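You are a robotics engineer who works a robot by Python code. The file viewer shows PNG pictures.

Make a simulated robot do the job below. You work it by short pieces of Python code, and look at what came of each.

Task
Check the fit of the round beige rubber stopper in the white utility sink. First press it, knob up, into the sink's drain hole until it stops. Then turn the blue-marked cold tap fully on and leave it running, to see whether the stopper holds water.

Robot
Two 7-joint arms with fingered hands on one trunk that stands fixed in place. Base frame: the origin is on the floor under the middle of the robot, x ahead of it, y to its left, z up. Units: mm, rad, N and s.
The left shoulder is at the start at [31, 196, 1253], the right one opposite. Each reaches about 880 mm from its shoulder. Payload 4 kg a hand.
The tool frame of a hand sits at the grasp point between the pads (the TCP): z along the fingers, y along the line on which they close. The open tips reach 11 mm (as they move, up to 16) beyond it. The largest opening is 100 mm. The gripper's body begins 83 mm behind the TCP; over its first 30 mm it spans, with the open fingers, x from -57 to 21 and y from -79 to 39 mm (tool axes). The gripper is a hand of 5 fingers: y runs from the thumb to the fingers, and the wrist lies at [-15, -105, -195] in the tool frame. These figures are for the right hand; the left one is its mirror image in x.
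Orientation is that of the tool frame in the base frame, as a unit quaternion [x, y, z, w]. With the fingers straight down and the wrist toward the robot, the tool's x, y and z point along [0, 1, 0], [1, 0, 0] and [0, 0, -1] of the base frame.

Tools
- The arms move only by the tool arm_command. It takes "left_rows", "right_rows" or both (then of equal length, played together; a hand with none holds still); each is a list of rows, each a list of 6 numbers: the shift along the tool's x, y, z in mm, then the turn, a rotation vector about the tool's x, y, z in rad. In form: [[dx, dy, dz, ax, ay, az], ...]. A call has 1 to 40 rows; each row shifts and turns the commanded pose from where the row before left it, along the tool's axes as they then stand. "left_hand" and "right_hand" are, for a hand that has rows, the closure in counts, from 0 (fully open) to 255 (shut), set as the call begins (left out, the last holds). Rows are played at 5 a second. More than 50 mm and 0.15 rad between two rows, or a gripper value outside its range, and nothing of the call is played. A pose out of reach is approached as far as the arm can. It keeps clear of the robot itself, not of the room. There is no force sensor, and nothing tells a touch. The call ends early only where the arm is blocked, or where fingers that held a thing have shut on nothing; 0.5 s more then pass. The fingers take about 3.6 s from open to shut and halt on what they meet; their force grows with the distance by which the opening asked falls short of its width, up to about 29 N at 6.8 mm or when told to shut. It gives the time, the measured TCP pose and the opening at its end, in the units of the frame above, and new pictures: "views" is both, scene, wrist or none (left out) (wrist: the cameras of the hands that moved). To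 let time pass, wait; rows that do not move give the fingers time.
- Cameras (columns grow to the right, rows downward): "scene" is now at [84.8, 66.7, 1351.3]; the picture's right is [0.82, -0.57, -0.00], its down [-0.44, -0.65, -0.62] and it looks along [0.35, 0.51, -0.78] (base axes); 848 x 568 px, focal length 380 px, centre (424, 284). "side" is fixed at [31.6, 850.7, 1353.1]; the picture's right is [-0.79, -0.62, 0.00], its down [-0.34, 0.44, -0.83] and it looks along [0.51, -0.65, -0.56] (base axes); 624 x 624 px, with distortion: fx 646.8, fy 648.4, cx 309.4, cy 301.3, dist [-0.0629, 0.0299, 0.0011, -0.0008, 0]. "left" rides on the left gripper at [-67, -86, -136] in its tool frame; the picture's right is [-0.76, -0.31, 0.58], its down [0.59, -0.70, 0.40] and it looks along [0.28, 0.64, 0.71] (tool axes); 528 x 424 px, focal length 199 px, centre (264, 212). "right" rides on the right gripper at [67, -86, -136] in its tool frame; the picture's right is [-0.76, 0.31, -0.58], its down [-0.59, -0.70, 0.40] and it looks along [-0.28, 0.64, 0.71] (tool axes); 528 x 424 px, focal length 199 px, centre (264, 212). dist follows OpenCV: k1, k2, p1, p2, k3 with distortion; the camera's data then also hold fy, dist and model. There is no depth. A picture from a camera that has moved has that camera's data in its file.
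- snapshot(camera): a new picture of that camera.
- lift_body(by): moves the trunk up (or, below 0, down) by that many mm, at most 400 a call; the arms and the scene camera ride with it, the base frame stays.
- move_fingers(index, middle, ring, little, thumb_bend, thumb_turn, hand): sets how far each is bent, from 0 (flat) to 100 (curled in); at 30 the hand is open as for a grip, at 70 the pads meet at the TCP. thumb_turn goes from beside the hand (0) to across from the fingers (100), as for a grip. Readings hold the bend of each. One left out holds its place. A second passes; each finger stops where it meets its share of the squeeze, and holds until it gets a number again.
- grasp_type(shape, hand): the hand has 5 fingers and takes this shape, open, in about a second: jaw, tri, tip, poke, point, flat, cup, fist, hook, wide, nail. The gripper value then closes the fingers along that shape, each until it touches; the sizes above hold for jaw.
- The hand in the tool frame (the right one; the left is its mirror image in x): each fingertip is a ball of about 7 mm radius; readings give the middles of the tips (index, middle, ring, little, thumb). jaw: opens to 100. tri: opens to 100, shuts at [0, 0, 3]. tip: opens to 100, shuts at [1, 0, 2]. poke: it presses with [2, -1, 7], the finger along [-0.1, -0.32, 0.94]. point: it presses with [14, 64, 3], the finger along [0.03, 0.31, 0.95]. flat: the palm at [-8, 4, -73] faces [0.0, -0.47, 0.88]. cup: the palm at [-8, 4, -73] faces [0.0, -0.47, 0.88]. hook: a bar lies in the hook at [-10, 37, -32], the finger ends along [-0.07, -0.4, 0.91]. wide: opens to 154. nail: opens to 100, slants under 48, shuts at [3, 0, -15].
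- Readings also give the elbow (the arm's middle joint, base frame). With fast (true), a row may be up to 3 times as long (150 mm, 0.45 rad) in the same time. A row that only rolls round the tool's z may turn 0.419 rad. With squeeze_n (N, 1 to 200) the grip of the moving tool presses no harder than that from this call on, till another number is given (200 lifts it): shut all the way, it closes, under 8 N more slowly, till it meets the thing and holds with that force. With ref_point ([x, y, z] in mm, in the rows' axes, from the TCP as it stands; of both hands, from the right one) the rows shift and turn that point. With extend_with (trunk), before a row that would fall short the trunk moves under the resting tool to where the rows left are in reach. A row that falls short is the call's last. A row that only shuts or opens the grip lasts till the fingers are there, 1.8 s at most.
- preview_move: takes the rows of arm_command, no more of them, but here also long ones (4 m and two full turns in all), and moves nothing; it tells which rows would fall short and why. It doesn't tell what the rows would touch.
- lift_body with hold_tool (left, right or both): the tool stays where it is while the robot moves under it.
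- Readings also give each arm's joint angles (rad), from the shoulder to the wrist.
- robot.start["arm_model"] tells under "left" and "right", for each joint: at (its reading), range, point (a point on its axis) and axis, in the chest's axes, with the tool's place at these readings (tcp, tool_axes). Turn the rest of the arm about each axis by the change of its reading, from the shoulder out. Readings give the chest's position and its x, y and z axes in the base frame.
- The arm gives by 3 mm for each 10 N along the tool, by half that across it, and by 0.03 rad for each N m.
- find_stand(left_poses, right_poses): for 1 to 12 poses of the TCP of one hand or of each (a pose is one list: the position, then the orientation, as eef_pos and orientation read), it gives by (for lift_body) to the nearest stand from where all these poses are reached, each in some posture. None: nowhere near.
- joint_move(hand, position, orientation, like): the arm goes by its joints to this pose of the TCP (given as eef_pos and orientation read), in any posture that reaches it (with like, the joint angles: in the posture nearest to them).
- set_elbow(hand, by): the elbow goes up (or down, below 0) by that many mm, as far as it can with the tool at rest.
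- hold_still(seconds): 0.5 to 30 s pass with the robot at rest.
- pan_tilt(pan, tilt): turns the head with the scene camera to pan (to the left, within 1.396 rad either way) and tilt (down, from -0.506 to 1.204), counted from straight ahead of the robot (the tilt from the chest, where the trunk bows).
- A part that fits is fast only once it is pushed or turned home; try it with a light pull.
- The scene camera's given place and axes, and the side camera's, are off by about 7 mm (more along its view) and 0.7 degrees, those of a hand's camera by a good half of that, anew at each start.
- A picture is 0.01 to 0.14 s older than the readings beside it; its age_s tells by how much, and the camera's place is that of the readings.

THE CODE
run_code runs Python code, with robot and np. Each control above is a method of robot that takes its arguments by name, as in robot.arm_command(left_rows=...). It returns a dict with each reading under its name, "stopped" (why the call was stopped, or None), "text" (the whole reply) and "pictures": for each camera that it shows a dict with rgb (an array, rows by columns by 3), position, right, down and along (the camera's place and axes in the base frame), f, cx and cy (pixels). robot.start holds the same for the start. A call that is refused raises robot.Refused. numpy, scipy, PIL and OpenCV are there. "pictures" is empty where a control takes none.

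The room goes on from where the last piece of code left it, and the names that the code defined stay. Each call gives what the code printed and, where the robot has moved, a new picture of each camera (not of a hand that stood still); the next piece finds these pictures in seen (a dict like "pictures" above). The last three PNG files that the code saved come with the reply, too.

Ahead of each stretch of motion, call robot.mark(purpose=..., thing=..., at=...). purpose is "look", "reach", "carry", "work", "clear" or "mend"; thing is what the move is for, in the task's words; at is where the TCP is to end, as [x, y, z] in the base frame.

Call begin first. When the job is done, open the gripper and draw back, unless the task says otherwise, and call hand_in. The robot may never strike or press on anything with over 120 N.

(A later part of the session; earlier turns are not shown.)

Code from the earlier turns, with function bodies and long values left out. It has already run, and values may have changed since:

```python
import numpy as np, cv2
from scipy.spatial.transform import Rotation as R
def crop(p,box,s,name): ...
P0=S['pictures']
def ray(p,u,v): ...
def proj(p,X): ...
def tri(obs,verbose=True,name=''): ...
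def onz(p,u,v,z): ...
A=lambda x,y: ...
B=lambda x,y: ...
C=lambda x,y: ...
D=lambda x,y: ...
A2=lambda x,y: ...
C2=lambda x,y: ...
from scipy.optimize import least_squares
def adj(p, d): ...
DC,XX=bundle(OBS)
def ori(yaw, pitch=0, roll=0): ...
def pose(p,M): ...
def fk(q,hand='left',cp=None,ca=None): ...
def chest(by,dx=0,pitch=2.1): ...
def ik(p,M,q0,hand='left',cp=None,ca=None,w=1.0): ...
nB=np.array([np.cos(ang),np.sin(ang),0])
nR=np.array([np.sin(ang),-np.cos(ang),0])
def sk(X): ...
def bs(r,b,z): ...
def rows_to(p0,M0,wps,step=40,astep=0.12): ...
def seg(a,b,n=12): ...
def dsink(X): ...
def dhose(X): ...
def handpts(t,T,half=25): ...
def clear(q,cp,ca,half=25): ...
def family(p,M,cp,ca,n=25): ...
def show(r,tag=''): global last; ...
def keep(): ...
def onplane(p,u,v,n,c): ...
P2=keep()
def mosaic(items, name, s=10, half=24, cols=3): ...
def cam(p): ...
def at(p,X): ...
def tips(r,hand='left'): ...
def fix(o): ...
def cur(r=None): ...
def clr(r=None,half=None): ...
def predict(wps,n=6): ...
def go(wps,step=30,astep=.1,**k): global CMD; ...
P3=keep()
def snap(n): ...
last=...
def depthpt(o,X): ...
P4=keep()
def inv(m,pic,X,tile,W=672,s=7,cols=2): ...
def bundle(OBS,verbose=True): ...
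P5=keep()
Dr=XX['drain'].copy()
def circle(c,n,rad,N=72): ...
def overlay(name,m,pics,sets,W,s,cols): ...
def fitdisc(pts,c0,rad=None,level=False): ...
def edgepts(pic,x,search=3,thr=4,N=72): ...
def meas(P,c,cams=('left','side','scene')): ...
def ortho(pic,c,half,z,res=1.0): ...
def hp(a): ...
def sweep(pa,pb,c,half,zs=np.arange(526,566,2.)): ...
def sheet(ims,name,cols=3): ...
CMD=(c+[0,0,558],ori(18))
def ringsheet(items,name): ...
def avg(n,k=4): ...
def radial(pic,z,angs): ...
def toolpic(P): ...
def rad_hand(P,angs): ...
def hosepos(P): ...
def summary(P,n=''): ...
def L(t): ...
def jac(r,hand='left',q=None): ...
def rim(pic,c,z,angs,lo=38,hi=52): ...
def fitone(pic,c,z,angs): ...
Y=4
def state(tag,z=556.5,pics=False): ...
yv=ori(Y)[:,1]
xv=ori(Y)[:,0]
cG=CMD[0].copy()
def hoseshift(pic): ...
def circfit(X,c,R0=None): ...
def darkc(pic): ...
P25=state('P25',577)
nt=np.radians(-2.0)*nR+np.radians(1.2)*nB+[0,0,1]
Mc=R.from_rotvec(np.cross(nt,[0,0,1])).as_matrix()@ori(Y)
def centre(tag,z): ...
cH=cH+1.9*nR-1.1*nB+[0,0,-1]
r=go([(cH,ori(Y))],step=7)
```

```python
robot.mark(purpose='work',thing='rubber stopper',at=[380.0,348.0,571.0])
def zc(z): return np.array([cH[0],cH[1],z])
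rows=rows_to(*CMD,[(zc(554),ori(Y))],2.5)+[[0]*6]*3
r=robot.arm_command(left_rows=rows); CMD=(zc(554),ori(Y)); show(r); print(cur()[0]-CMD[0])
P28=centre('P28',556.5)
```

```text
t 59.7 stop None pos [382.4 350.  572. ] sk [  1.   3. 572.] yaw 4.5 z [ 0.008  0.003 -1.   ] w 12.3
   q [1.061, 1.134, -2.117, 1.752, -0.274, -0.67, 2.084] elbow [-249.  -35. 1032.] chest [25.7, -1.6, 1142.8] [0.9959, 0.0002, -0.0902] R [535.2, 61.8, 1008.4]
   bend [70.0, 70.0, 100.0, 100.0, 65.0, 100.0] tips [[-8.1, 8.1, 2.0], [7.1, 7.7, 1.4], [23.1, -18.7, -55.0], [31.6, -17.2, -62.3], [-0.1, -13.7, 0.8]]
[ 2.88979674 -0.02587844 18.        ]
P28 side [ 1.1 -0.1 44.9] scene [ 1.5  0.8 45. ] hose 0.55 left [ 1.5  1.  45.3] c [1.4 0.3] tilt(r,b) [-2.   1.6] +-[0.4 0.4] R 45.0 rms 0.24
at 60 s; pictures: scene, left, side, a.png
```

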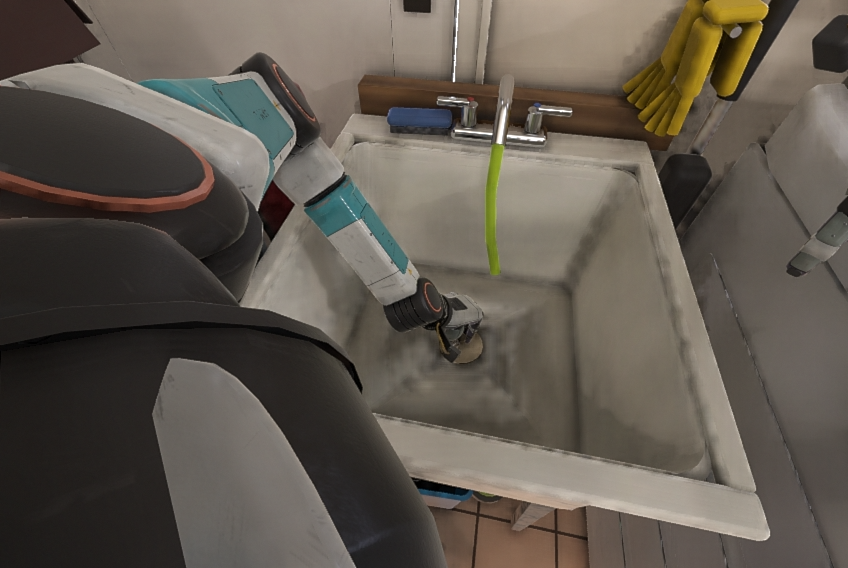

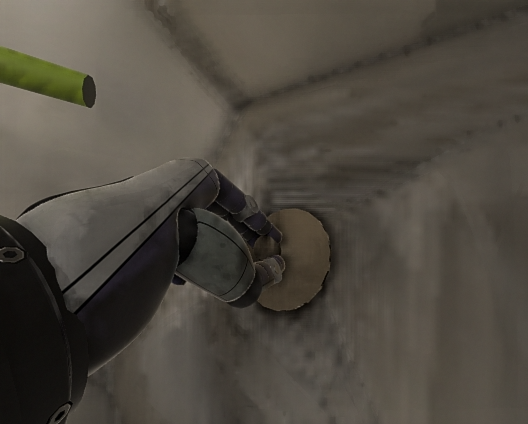

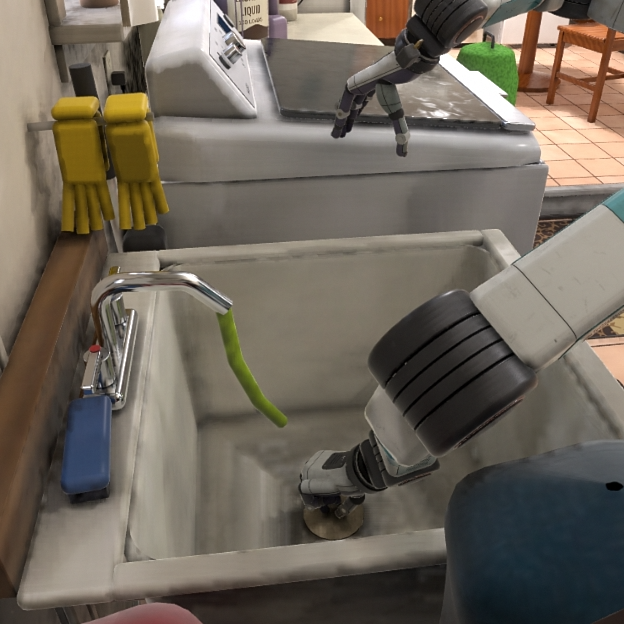

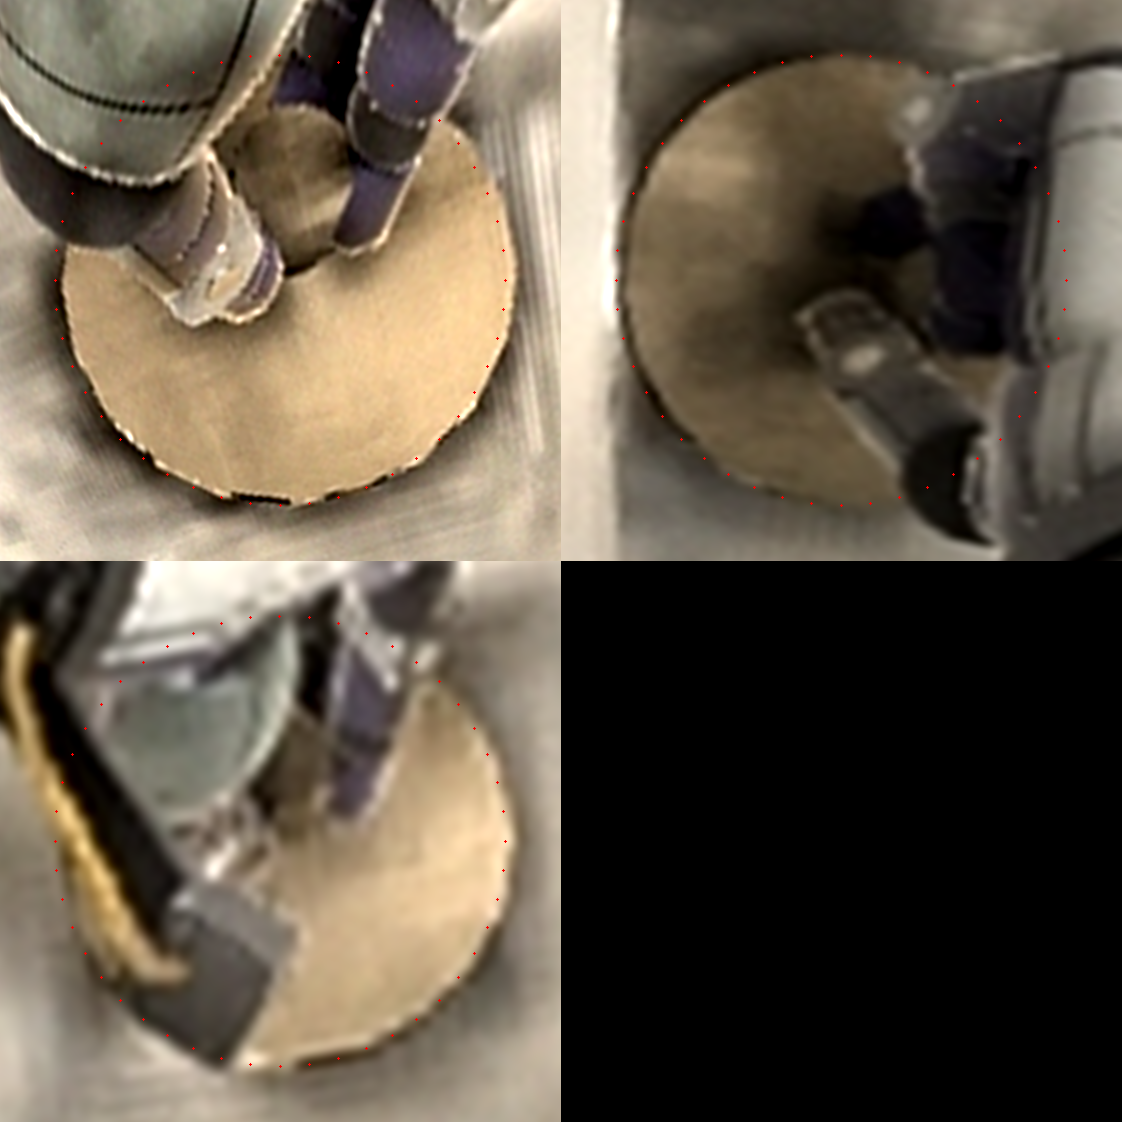

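```python
robot.mark(purpose='clear',thing='rubber stopper',at=bs(25,-12,615).round(0).tolist())
r=go([(zc(572.5),ori(Y))],step=4)
P29=centre('P29',556.5)
r=robot.arm_command(left_rows=[[0]*6]*3,left_hand=170); show(r)
P30=centre('P30',556.5)
```

```text
t 61.1 stop None pos [382.  348.3 572.7] sk [  2.   1. 573.] yaw 4.4 z [ 0.001  0.001 -1.   ] w 10.7
   q [1.079, 1.138, -2.138, 1.768, -0.274, -0.675, 2.086] elbow [-246.  -36. 1037.] chest [27.8, -0.0, 1143.4] [0.9957, 0.0, -0.0925] R [537.8, 61.8, 1007.2]
   bend [68.0, 68.0, 100.0, 100.0, 65.0, 100.0] tips [[-9.2, 9.9, 3.6], [5.8, 9.6, 4.4], [23.1, -18.7, -55.0], [31.6, -17.2, -62.3], [-0.4, -12.7, 1.0]]
   err [ 2.5 -1.7  0.2] [ 0.08 -0.08  0.37]
   clr {'cam': (109, 144), 'fing': (145, 90), 'knuck': (141, 53), 'thumb': (192, 121), 'base': (137, 77), 'wrist': (116, 96), 'fore': (35, 134), 'upper': (116, 259)}
P29 side [ 1.6 -0.6 45.1] scene [ 1.2  0.8 45. ] hose 0.71 left [ 1.  -1.7 44.6] c [ 1.  -2.4] tilt(r,b) [-0.7  2.8] +-[0.4 0.5] R 44.5 rms 0.28
 t 63.2 stop None pos [380.2 347.8 571. ] sk [  1.  -1. 571.] yaw 4.5 z [-0.001 -0.001 -1.   ] w 35.7
   q [1.075, 1.136, -2.138, 1.766, -0.276, -0.672, 2.089] elbow [-246.  -36. 1037.] chest [27.9, -0.0, 1143.5] [0.9957, 0.0, -0.0925] R [538.0, 61.7, 1006.8]
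   bend [57.0, 57.0, 94.0, 96.0, 56.0, 100.0] tips [[-8.8, 23.8, 3.4], [9.1, 24.8, 4.7], [24.0, -16.0, -40.8], [32.9, -16.2, -48.9], [0.6, -25.3, 3.2]]
P30 side [ 4.6 -1.9 45.7] scene [ 1.5 -1.5 45. ] hose 0.65 left [ 1.1 -2.  44. ] c [1.1 0.2] tilt(r,b) [ 5.9 -1.7] +-[0.3 0.2] R 45.5 rms 0.12
at 63 s; pictures: scene, left, side, a.png
```

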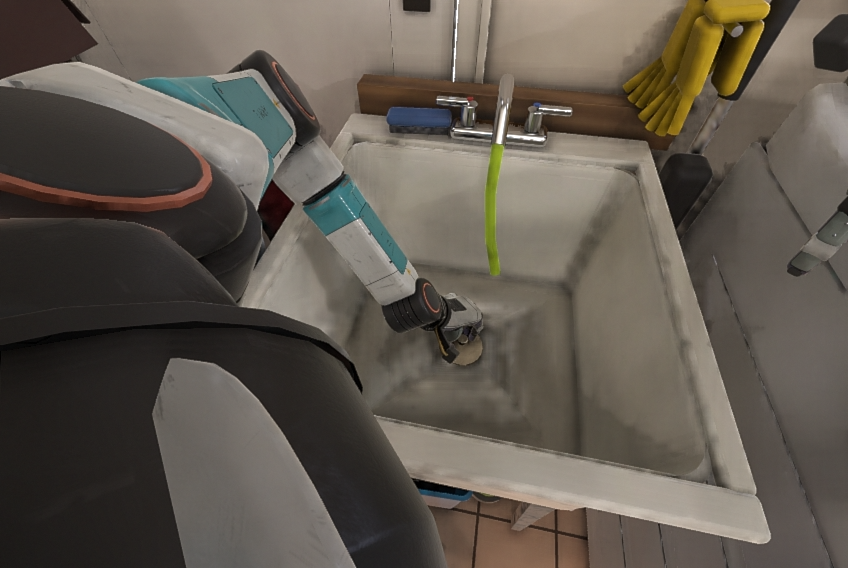

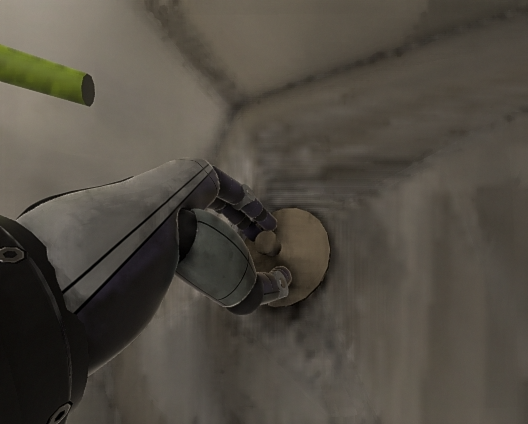

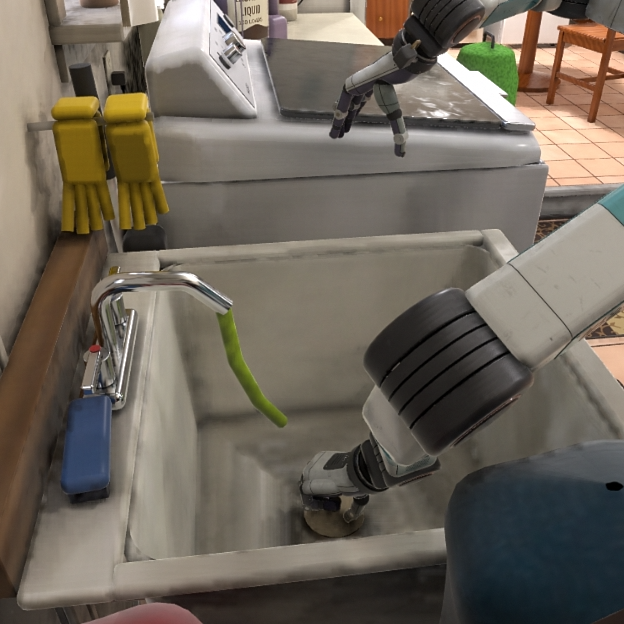

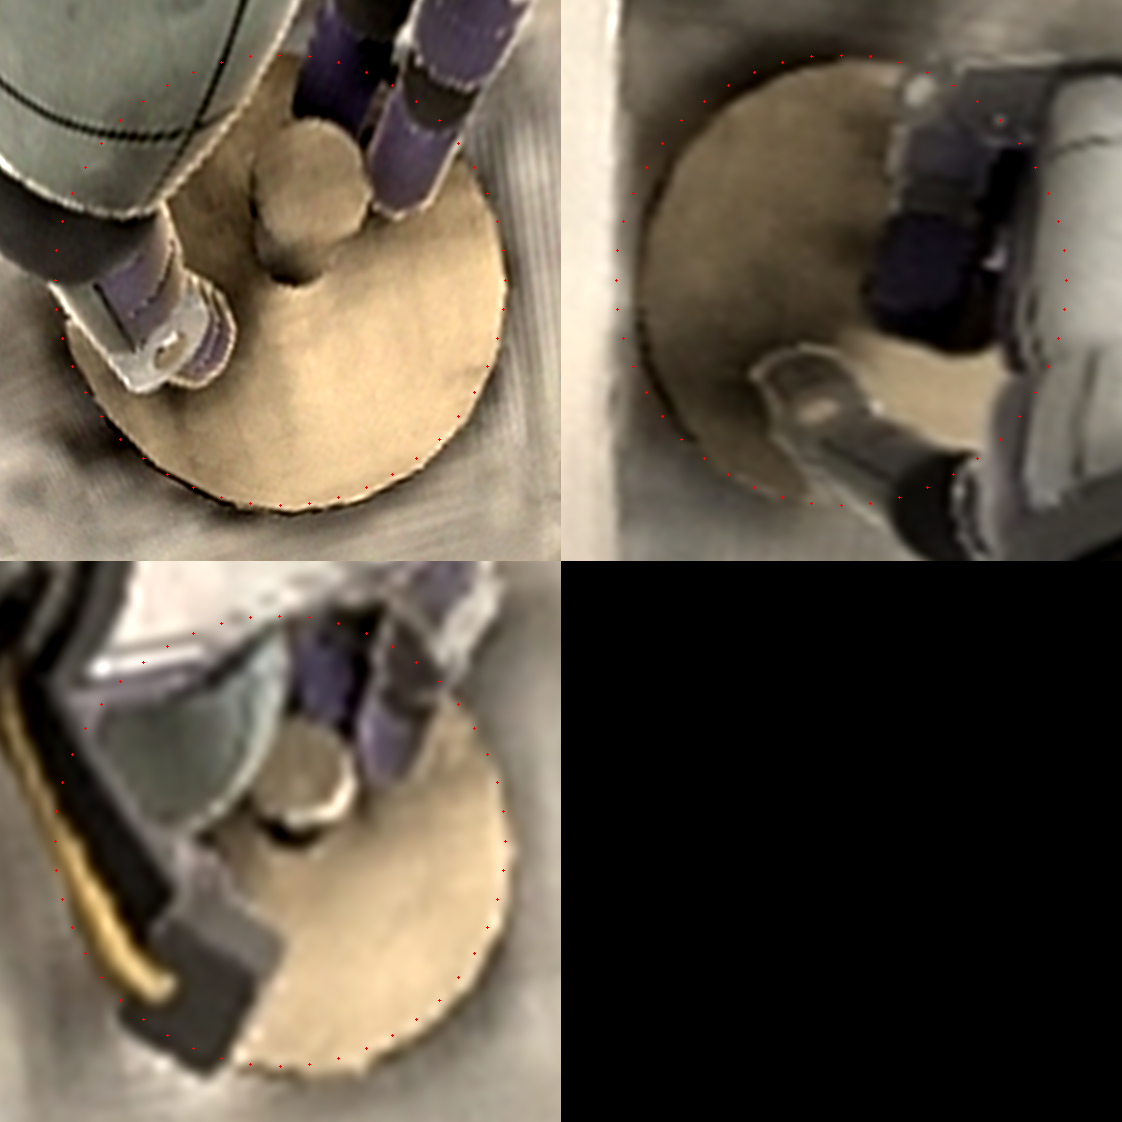

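```python
Bl=XX['blue']; print(sk(Bl),sk(XX['red']))
Pn={n:avg(n,3) for n in ('scene','side','right')}
mt=mosaic([at(Pn['scene'],Bl+25*nR+[0,0,-15]),at(P2['left'],Bl+25*nR+[0,0,-15]),at(P0['left'],Bl+25*nR),at(Pn['side'],XX['red']+[0,0,-10])],'a.png',s=7,half=46,cols=2)
crop(Pn['scene'],(340,0,780,200),3,'b.png')
crop(Pn['side'],(0,200,260,624),3,'c.png')
```

```text
[ 72.67067336 270.17764034 930.33232081] [-41.61878275 271.45377125 929.98037317]
at 63 s; pictures: a.png, b.png, c.png
```

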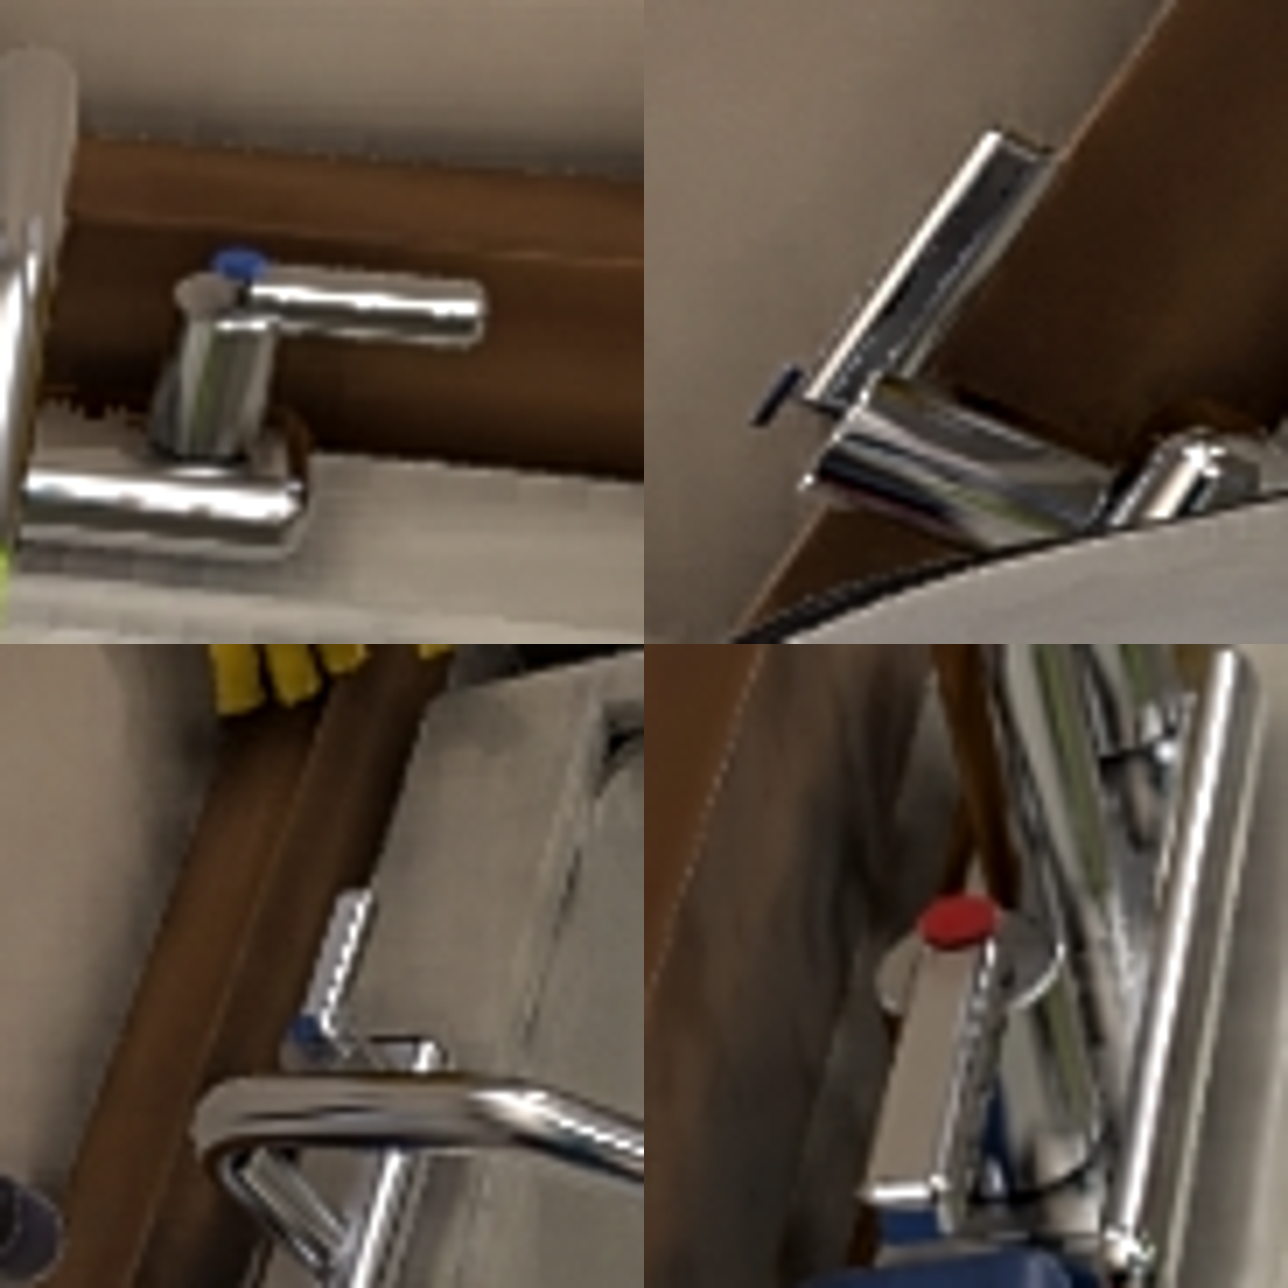

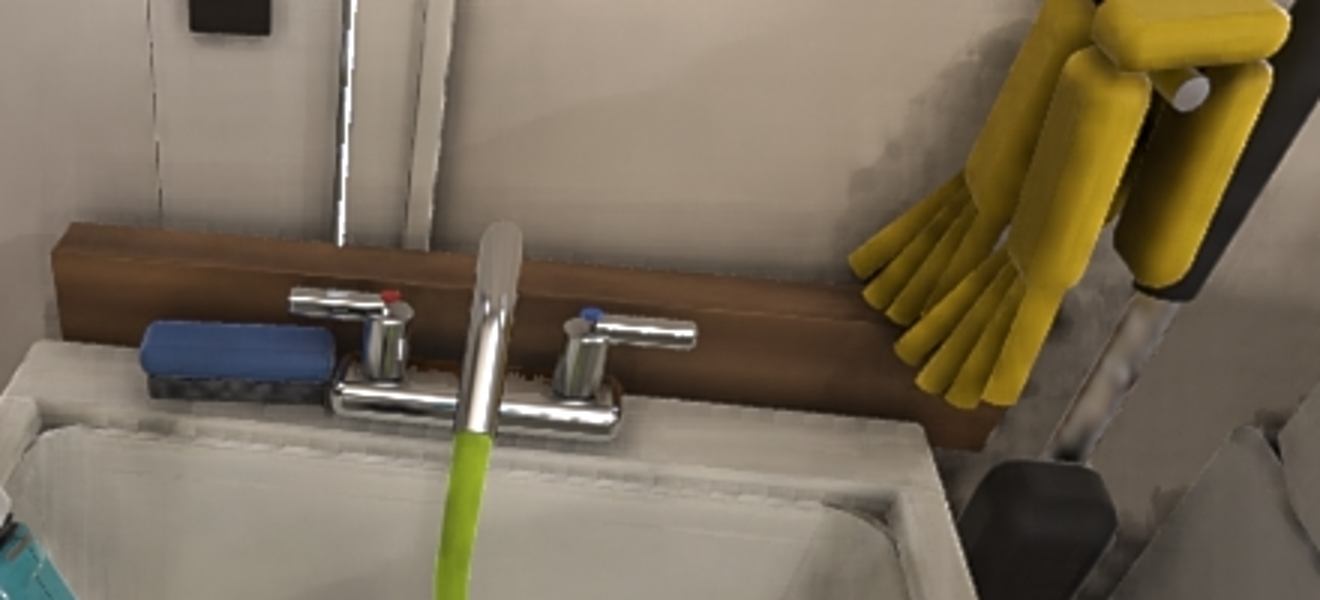

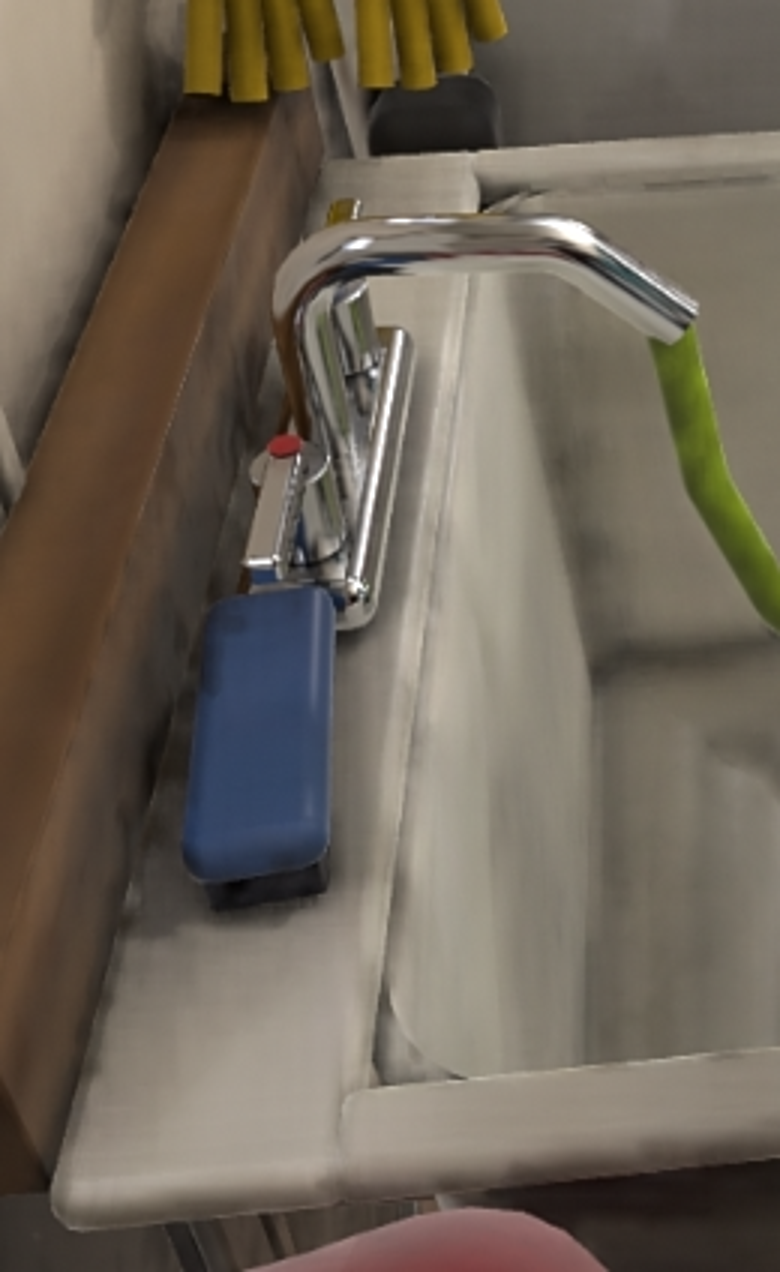

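```python
Sb=lambda x,y:(Pn['scene'],340+x/3-.5,y/3-.5)
Sd=lambda x,y:(Pn['side'],x/3-.5,200+y/3-.5)
def line_r(obs):
    # line along r: solve (b,z)
    A_=[];b_=[]
    for o in obs:
        oo,d=ray(*fix(o)); o2=sk(oo)[1:]; d2=np.array([d@nB,d[2]]); n=np.array([-d2[1],d2[0]])/np.linalg.norm(d2); A_.append(n); b_.append(n@o2)
    x=np.linalg.lstsq(np.array(A_),np.array(b_),rcond=None)[0]; return x.round(1),(np.array(A_)@x-b_).round(1)
print('board front top',line_r([mt(400,245),mt(1120,80),mt(240,955),Sd(190,360)]))
print('board back top',line_r([mt(400,163),mt(140,950),Sd(85,320)]))
for n,o in dict(top_end=mt(992,130),bot_end=mt(1030,160),top_in=mt(806,400),hubtopL=mt(803,488),hubtopR=mt(880,378)).items(): print(n,sk(onplane(*fix(o),nB,264)).round(1))
print('end scene',sk(onplane(*fix(mt(486,310)),nB,265)).round(1))
print('hot lever w',[sk(onz(*fix(o),926)).round(1) for o in (mt(865,1190),mt(950,1185),mt(918,945),mt(995,950))],'hub',[sk(onz(*fix(o),918)).round(1) for o in (mt(876,990),mt(1062,950))])
print('cold end side',[sk(onz(*fix(o),926)).round(1) for o in (Sd(332,200),Sd(360,198))])
AX=np.array([Bl[0],Bl[1],0])
def tappose(th,rad=46,z=924):
    a=np.radians(th); u=np.cos(a)*nR-np.sin(a)*nB
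    yaw=36-0.42*th
    lean=R.from_rotvec(nB*np.radians(4+10*th/90)).as_matrix()
    return AX+rad*u+[0,0,z], lean@ori(yaw)
EXIT=[(zc(598),ori(Y)),(bs(25,-15,618),ori(7)),(bs(80,-20,680),ori(12)),(bs(125,15,790),ori(18)),(bs(140,100,915),ori(26)),(bs(130,200,972),tappose(0)[1]),(tappose(0)[0]+[0,0,42],tappose(0)[1])]
predict(EXIT+[tappose(t) for t in (0,30,60,90,100)])
print(robot.preview_move(left_rows=rows_to(*CMD,EXIT+[tappose(t) for t in (0,30,60,90,100)],45,.3))['text'])
```

```text
board front top (array([321. , 915.2]), array([ 1.6, -1. , -0.6, -0.2]))
board back top (array([372. , 912.8]), array([ 1.2, -2.7,  1.7]))
top_end [130.2 264.  927.2]
bot_end [128.8 264.  921.2]
top_in [ 75. 264. 927.]
hubtopL [ 60.9 264.  921.3]
hubtopR [ 83.3 264.  921.2]
end scene [132.6 265.  925.7]
hot lever w [array([-98. , 277.5, 926. ]), array([-98.5, 265.6, 926. ]), array([-42.1, 278.1, 926. ]), array([-44.9, 266.3, 926. ])] hub [array([-42., 286., 918.]), array([-35.8, 258.7, 918. ])]
cold end side [array([134.2, 276.5, 926. ]), array([134.2, 264.6, 926. ])]
pred [ 1.14  1.2  -2.16  1.85 -0.22 -0.68  2.01] 0.0 [-262.  -36. 1053.] {'cam': (111, 146), 'fing': (136, 65), 'knuck': (142, 38), 'thumb': (191, 116), 'base': (136, 79), 'wrist': (115, 101), 'fore': (40, 141), 'upper': (133, 276)}
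pred [ 1.19  1.17 -2.15  1.94 -0.1  -0.81  1.96] 0.0 [-251.  -31. 1055.] {'cam': (97, 158), 'fing': (153, 39), 'knuck': (160, 27), 'thumb': (183, 112), 'base': (156, 81), 'wrist': (132, 105), 'fore': (63, 147), 'upper': (135, 265)}
pred [ 1.33  1.13 -2.11  2.08  0.16 -1.    1.86] 0.0 [-228.  -19. 1072.] {'cam': (97, 187), 'fing': (115, 17), 'knuck': (119, 35), 'thumb': (159, 94), 'base': (151, 101), 'wrist': (126, 124), 'fore': (118, 151), 'upper': (152, 249)}
pred [ 1.58  1.14 -2.    2.15  0.54 -1.16  1.69] 0.0 [-220.  -11. 1116.] {'cam': (91, 218), 'fing': (79, 69), 'knuck': (82, 81), 'thumb': (117, 103), 'base': (125, 115), 'wrist': (140, 127), 'fore': (172, 140), 'upper': (197, 260)}
pred [ 1.83  1.15 -1.87  1.98  0.93 -1.26  1.43] 0.0 [-223.  -11. 1161.] {'cam': (174, 203), 'fing': (89, 75), 'knuck': (140, 75), 'thumb': (113, 106), 'base': (186, 110), 'wrist': (204, 128), 'fore': (244, 161), 'upper': (221, 285)}
pred [ 1.91  1.04 -1.83  1.6   1.07 -1.34  1.23] 0.0 [-189.   -5. 1182.] {'cam': (220, 193), 'fing': (98, 60), 'knuck': (176, 91), 'thumb': (104, 88), 'base': (207, 117), 'wrist': (231, 133), 'fore': (277, 164), 'upper': (221, 273)}
pred [ 1.86  0.98 -1.83  1.31  1.13 -1.21  1.04] 0.0 [-168.   -2. 1177.] {'cam': (212, 171), 'fing': (92, 65), 'knuck': (170, 96), 'thumb': (89, 77), 'base': (193, 101), 'wrist': (212, 116), 'fore': (256, 143), 'upper': (221, 256)}
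pred [ 1.8   0.98 -1.85  1.31  1.09 -1.14  1.09] 0.0 [-166.   -0. 1162.] {'cam': (170, 148), 'fing': (50, 56), 'knuck': (128, 75), 'thumb': (47, 77), 'base': (151, 70), 'wrist': (170, 82), 'fore': (215, 107), 'upper': (221, 245)}
pred [ 1.82  1.05 -1.85  1.41  1.14 -1.1   0.88] 0.0 [-189.   -3. 1164.] {'cam': (179, 132), 'fing': (50, 53), 'knuck': (126, 73), 'thumb': (48, 65), 'base': (153, 66), 'wrist': (174, 78), 'fore': (221, 108), 'upper': (221, 261)}
pred [ 1.83  1.12 -1.85  1.47  1.23 -1.07  0.61] 0.0 [-212.   -8. 1164.] {'cam': (189, 111), 'fing': (48, 45), 'knuck': (123, 67), 'thumb': (50, 42), 'base': (156, 57), 'wrist': (178, 70), 'fore': (226, 108), 'upper': (221, 278)}
pred [ 1.84  1.17 -1.84  1.46  1.37 -1.06  0.28] 0.0 [-228.  -13. 1163.] {'cam': (194, 89), 'fing': (47, 33), 'knuck': (119, 59), 'thumb': (53, 15), 'base': (158, 48), 'wrist': (181, 65), 'fore': (229, 108), 'upper': (221, 290)}
pred [ 1.84  1.17 -1.83  1.44  1.42 -1.07  0.16] 0.0 [-231.  -13. 1162.] {'cam': (195, 83), 'fing': (46, 29), 'knuck': (118, 57), 'thumb': (53, 6), 'base': (158, 45), 'wrist': (181, 64), 'fore': (230, 109), 'upper': (221, 292)}
every row is in reach
left fingertips at the last pose, as now bent (base frame): [[606.0, 453.0, 914.0], [608.0, 471.0, 916.0], [579.0, 481.0, 970.0], [581.0, 488.0, 979.0], [559.0, 466.0, 925.0]]
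at 63 s; pictures: scene, side
```

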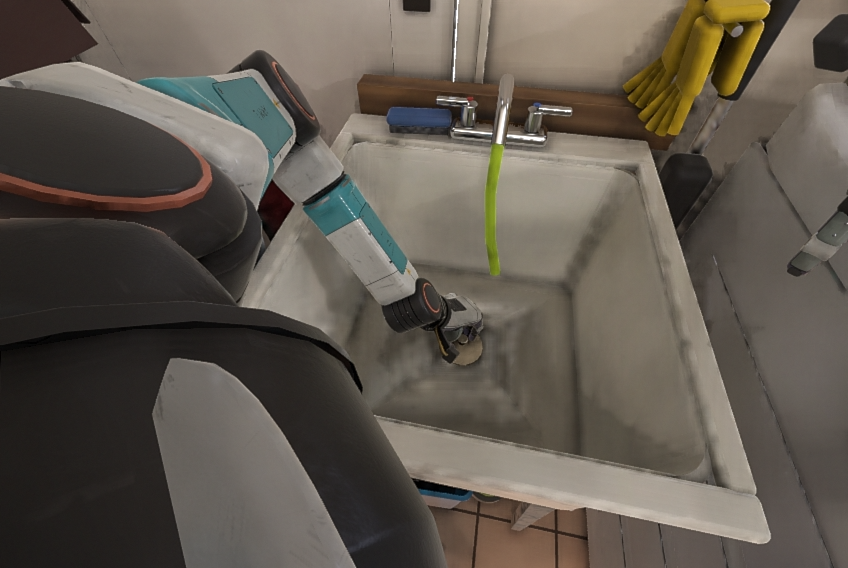

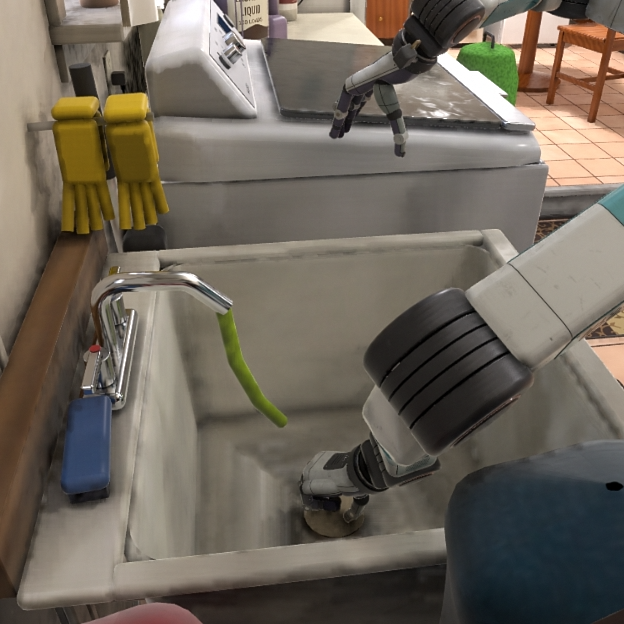

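```python
def smooth_rows(p0,M0,wps,step=35):
    # even rows along a spline through the waypoints
    from scipy.interpolate import PchipInterpolator
    from scipy.spatial.transform import Slerp
    Pp=np.array([p0]+[w[0] for w in wps],float); s=np.r_[0,np.cumsum(np.linalg.norm(np.diff(Pp,axis=0),axis=1))]
    sp=PchipInterpolator(s,Pp); sl=Slerp(s,R.from_matrix([M0]+[w[1] for w in wps]))
    n=int(np.ceil(s[-1]/step))+2; v=np.ones(n); v[[0,-1]]=.35; v[[1,-2]]=np.minimum(v[[1,-2]],.7); ss=np.minimum(np.cumsum(v)/v.sum()*s[-1],s[-1])
    return [(sp(t),sl(t).as_matrix()) for t in ss]
robot.mark(purpose='reach',thing='blue-marked cold tap',at=tappose(0)[0].round(0).tolist())
EXIT=[(zc(597),ori(Y)),(bs(25,-20,617),ori(7)),(bs(85,-28,678),ori(12)),(bs(125,12,790),ori(18)),(bs(140,100,915),ori(26)),(bs(130,200,968),tappose(0)[1]),(tappose(0)[0]+[0,0,38],tappose(0)[1])]
w=smooth_rows(*CMD,EXIT,36); print(len(w))
r=go(w,step=45,astep=.14,left_hand=160)
```

```text
20
 t 67.6 stop None pos [653.8 458.5 959.6] sk [118. 270. 960.] yaw 36.1 z [-0.05   0.043 -0.998] w 38.3
   q [1.869, 0.988, -1.841, 1.316, 1.131, -1.203, 1.045] elbow [-170.   -4. 1176.] chest [28.7, 0.1, 1141.3] [0.9956, 0.0, -0.0942] R [538.1, 61.7, 1006.9]
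   bend [55.0, 55.0, 94.0, 96.0, 55.0, 100.0] tips [[-8.6, 25.6, 3.4], [8.8, 26.3, 3.4], [24.0, -16.0, -40.8], [32.9, -16.2, -48.9], [0.1, -27.1, 3.3]]
   err [-0.2  0.2 -2.4] [-0.32 -0.    0.11]
   clr {'cam': (207, 168), 'fing': (86, 62), 'knuck': (165, 92), 'thumb': (84, 77), 'base': (188, 97), 'wrist': (207, 111), 'fore': (251, 139), 'upper': (219, 255)}
at 68 s; pictures: scene, left, side
```

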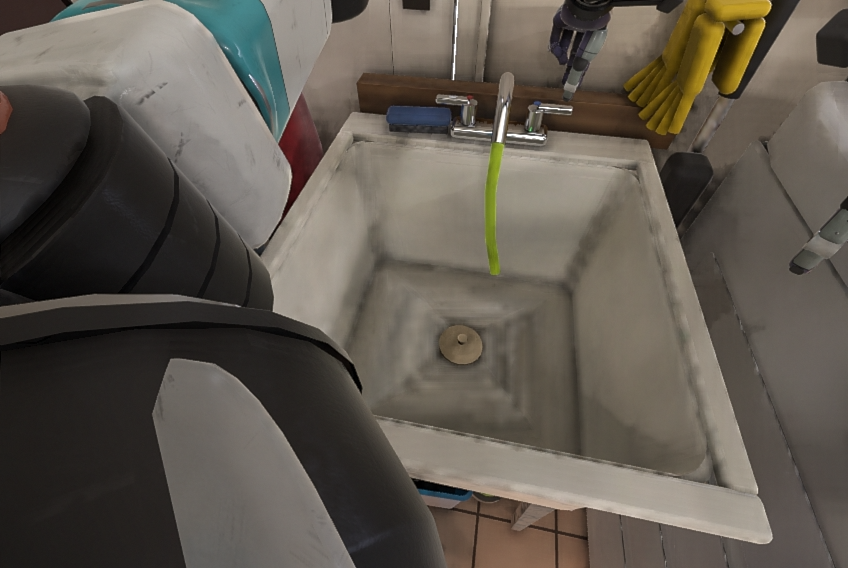

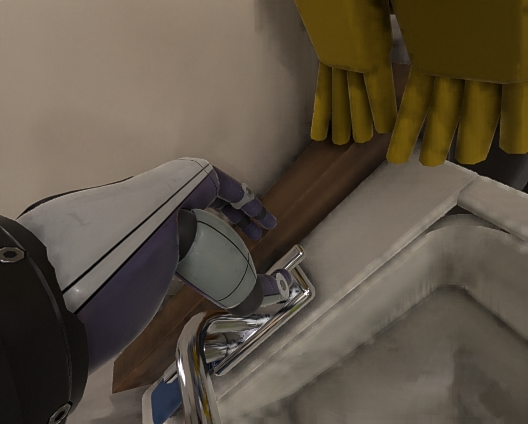

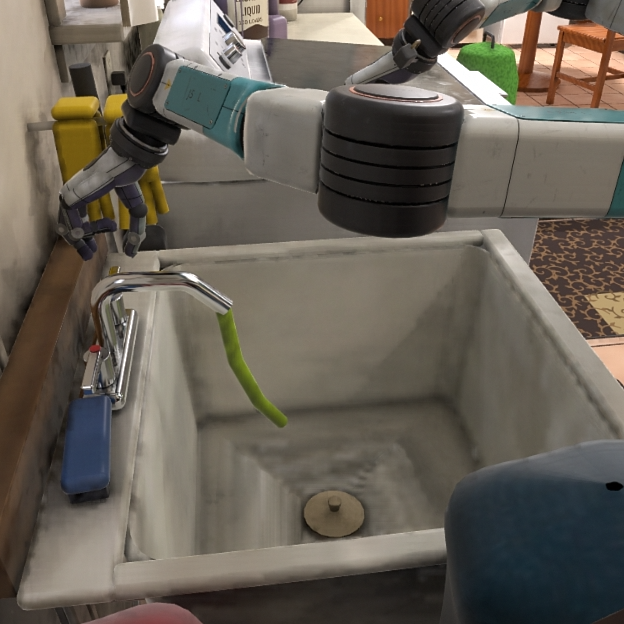

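```python
P31=keep()
print('side',fitone(P31['side'],Dr,556.5,np.arange(0,360,7.5)),'scene',fitone(P31['scene'],Dr,556.5,np.arange(0,360,7.5)))
def lever(th,z=927):
    a=np.radians(th); u=np.cos(a)*nR-np.sin(a)*nB; n=np.sin(a)*nR+np.cos(a)*nB
    return np.array([AX+s*u+t*n+[0,0,z] for s in np.linspace(0,60,7) for t in (-6,6)])
def tapview(th,P=None):
    P=P or {n:snap(n) for n in ('left','scene','side')}
    if 'right' not in P: P['right']=snap('right')
    c_=lever(th).mean(0); pcs=[P['left'],P['scene'],P['side'],P['right']]
    m=mosaic([at(pc,c_) for pc in pcs],'a.png',s=5,half=60,cols=2)
    overlay('a.png',m,pcs,[(lever(th),'red'),(tips(last),'cyan')],600,5,2)
    return P,m
_,mm=tapview(0,P31)
ringsheet([(P31['side'],556.5),(P31['scene'],556.5)],'c.png')
```

```text
side c [ 2.3 -0.9] tilt(r,b) [ 4.9 -1.3] +-[0.2 0.2] R 44.9 rms 0.30 scene c [ 1.8 -0.6] tilt(r,b) [ 4.6 -1.4] +-[0.5 0.5] R 44.9 rms 0.42
code13:9: RuntimeWarning: invalid value encountered in divide
  lo,hi=np.percentile(a,[.5,99.8]); a=np.clip((a-lo)/(hi-lo),0,1)*255
code13:10: RuntimeWarning: invalid value encountered in cast
  tiles.append(Image.fromarray(a.astype(np.uint8)).resize((2*half*s,2*half*s),Image.BICUBIC)); org.append((p,u0,v0))
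at 68 s; pictures: a.png, b.png, c.png
```

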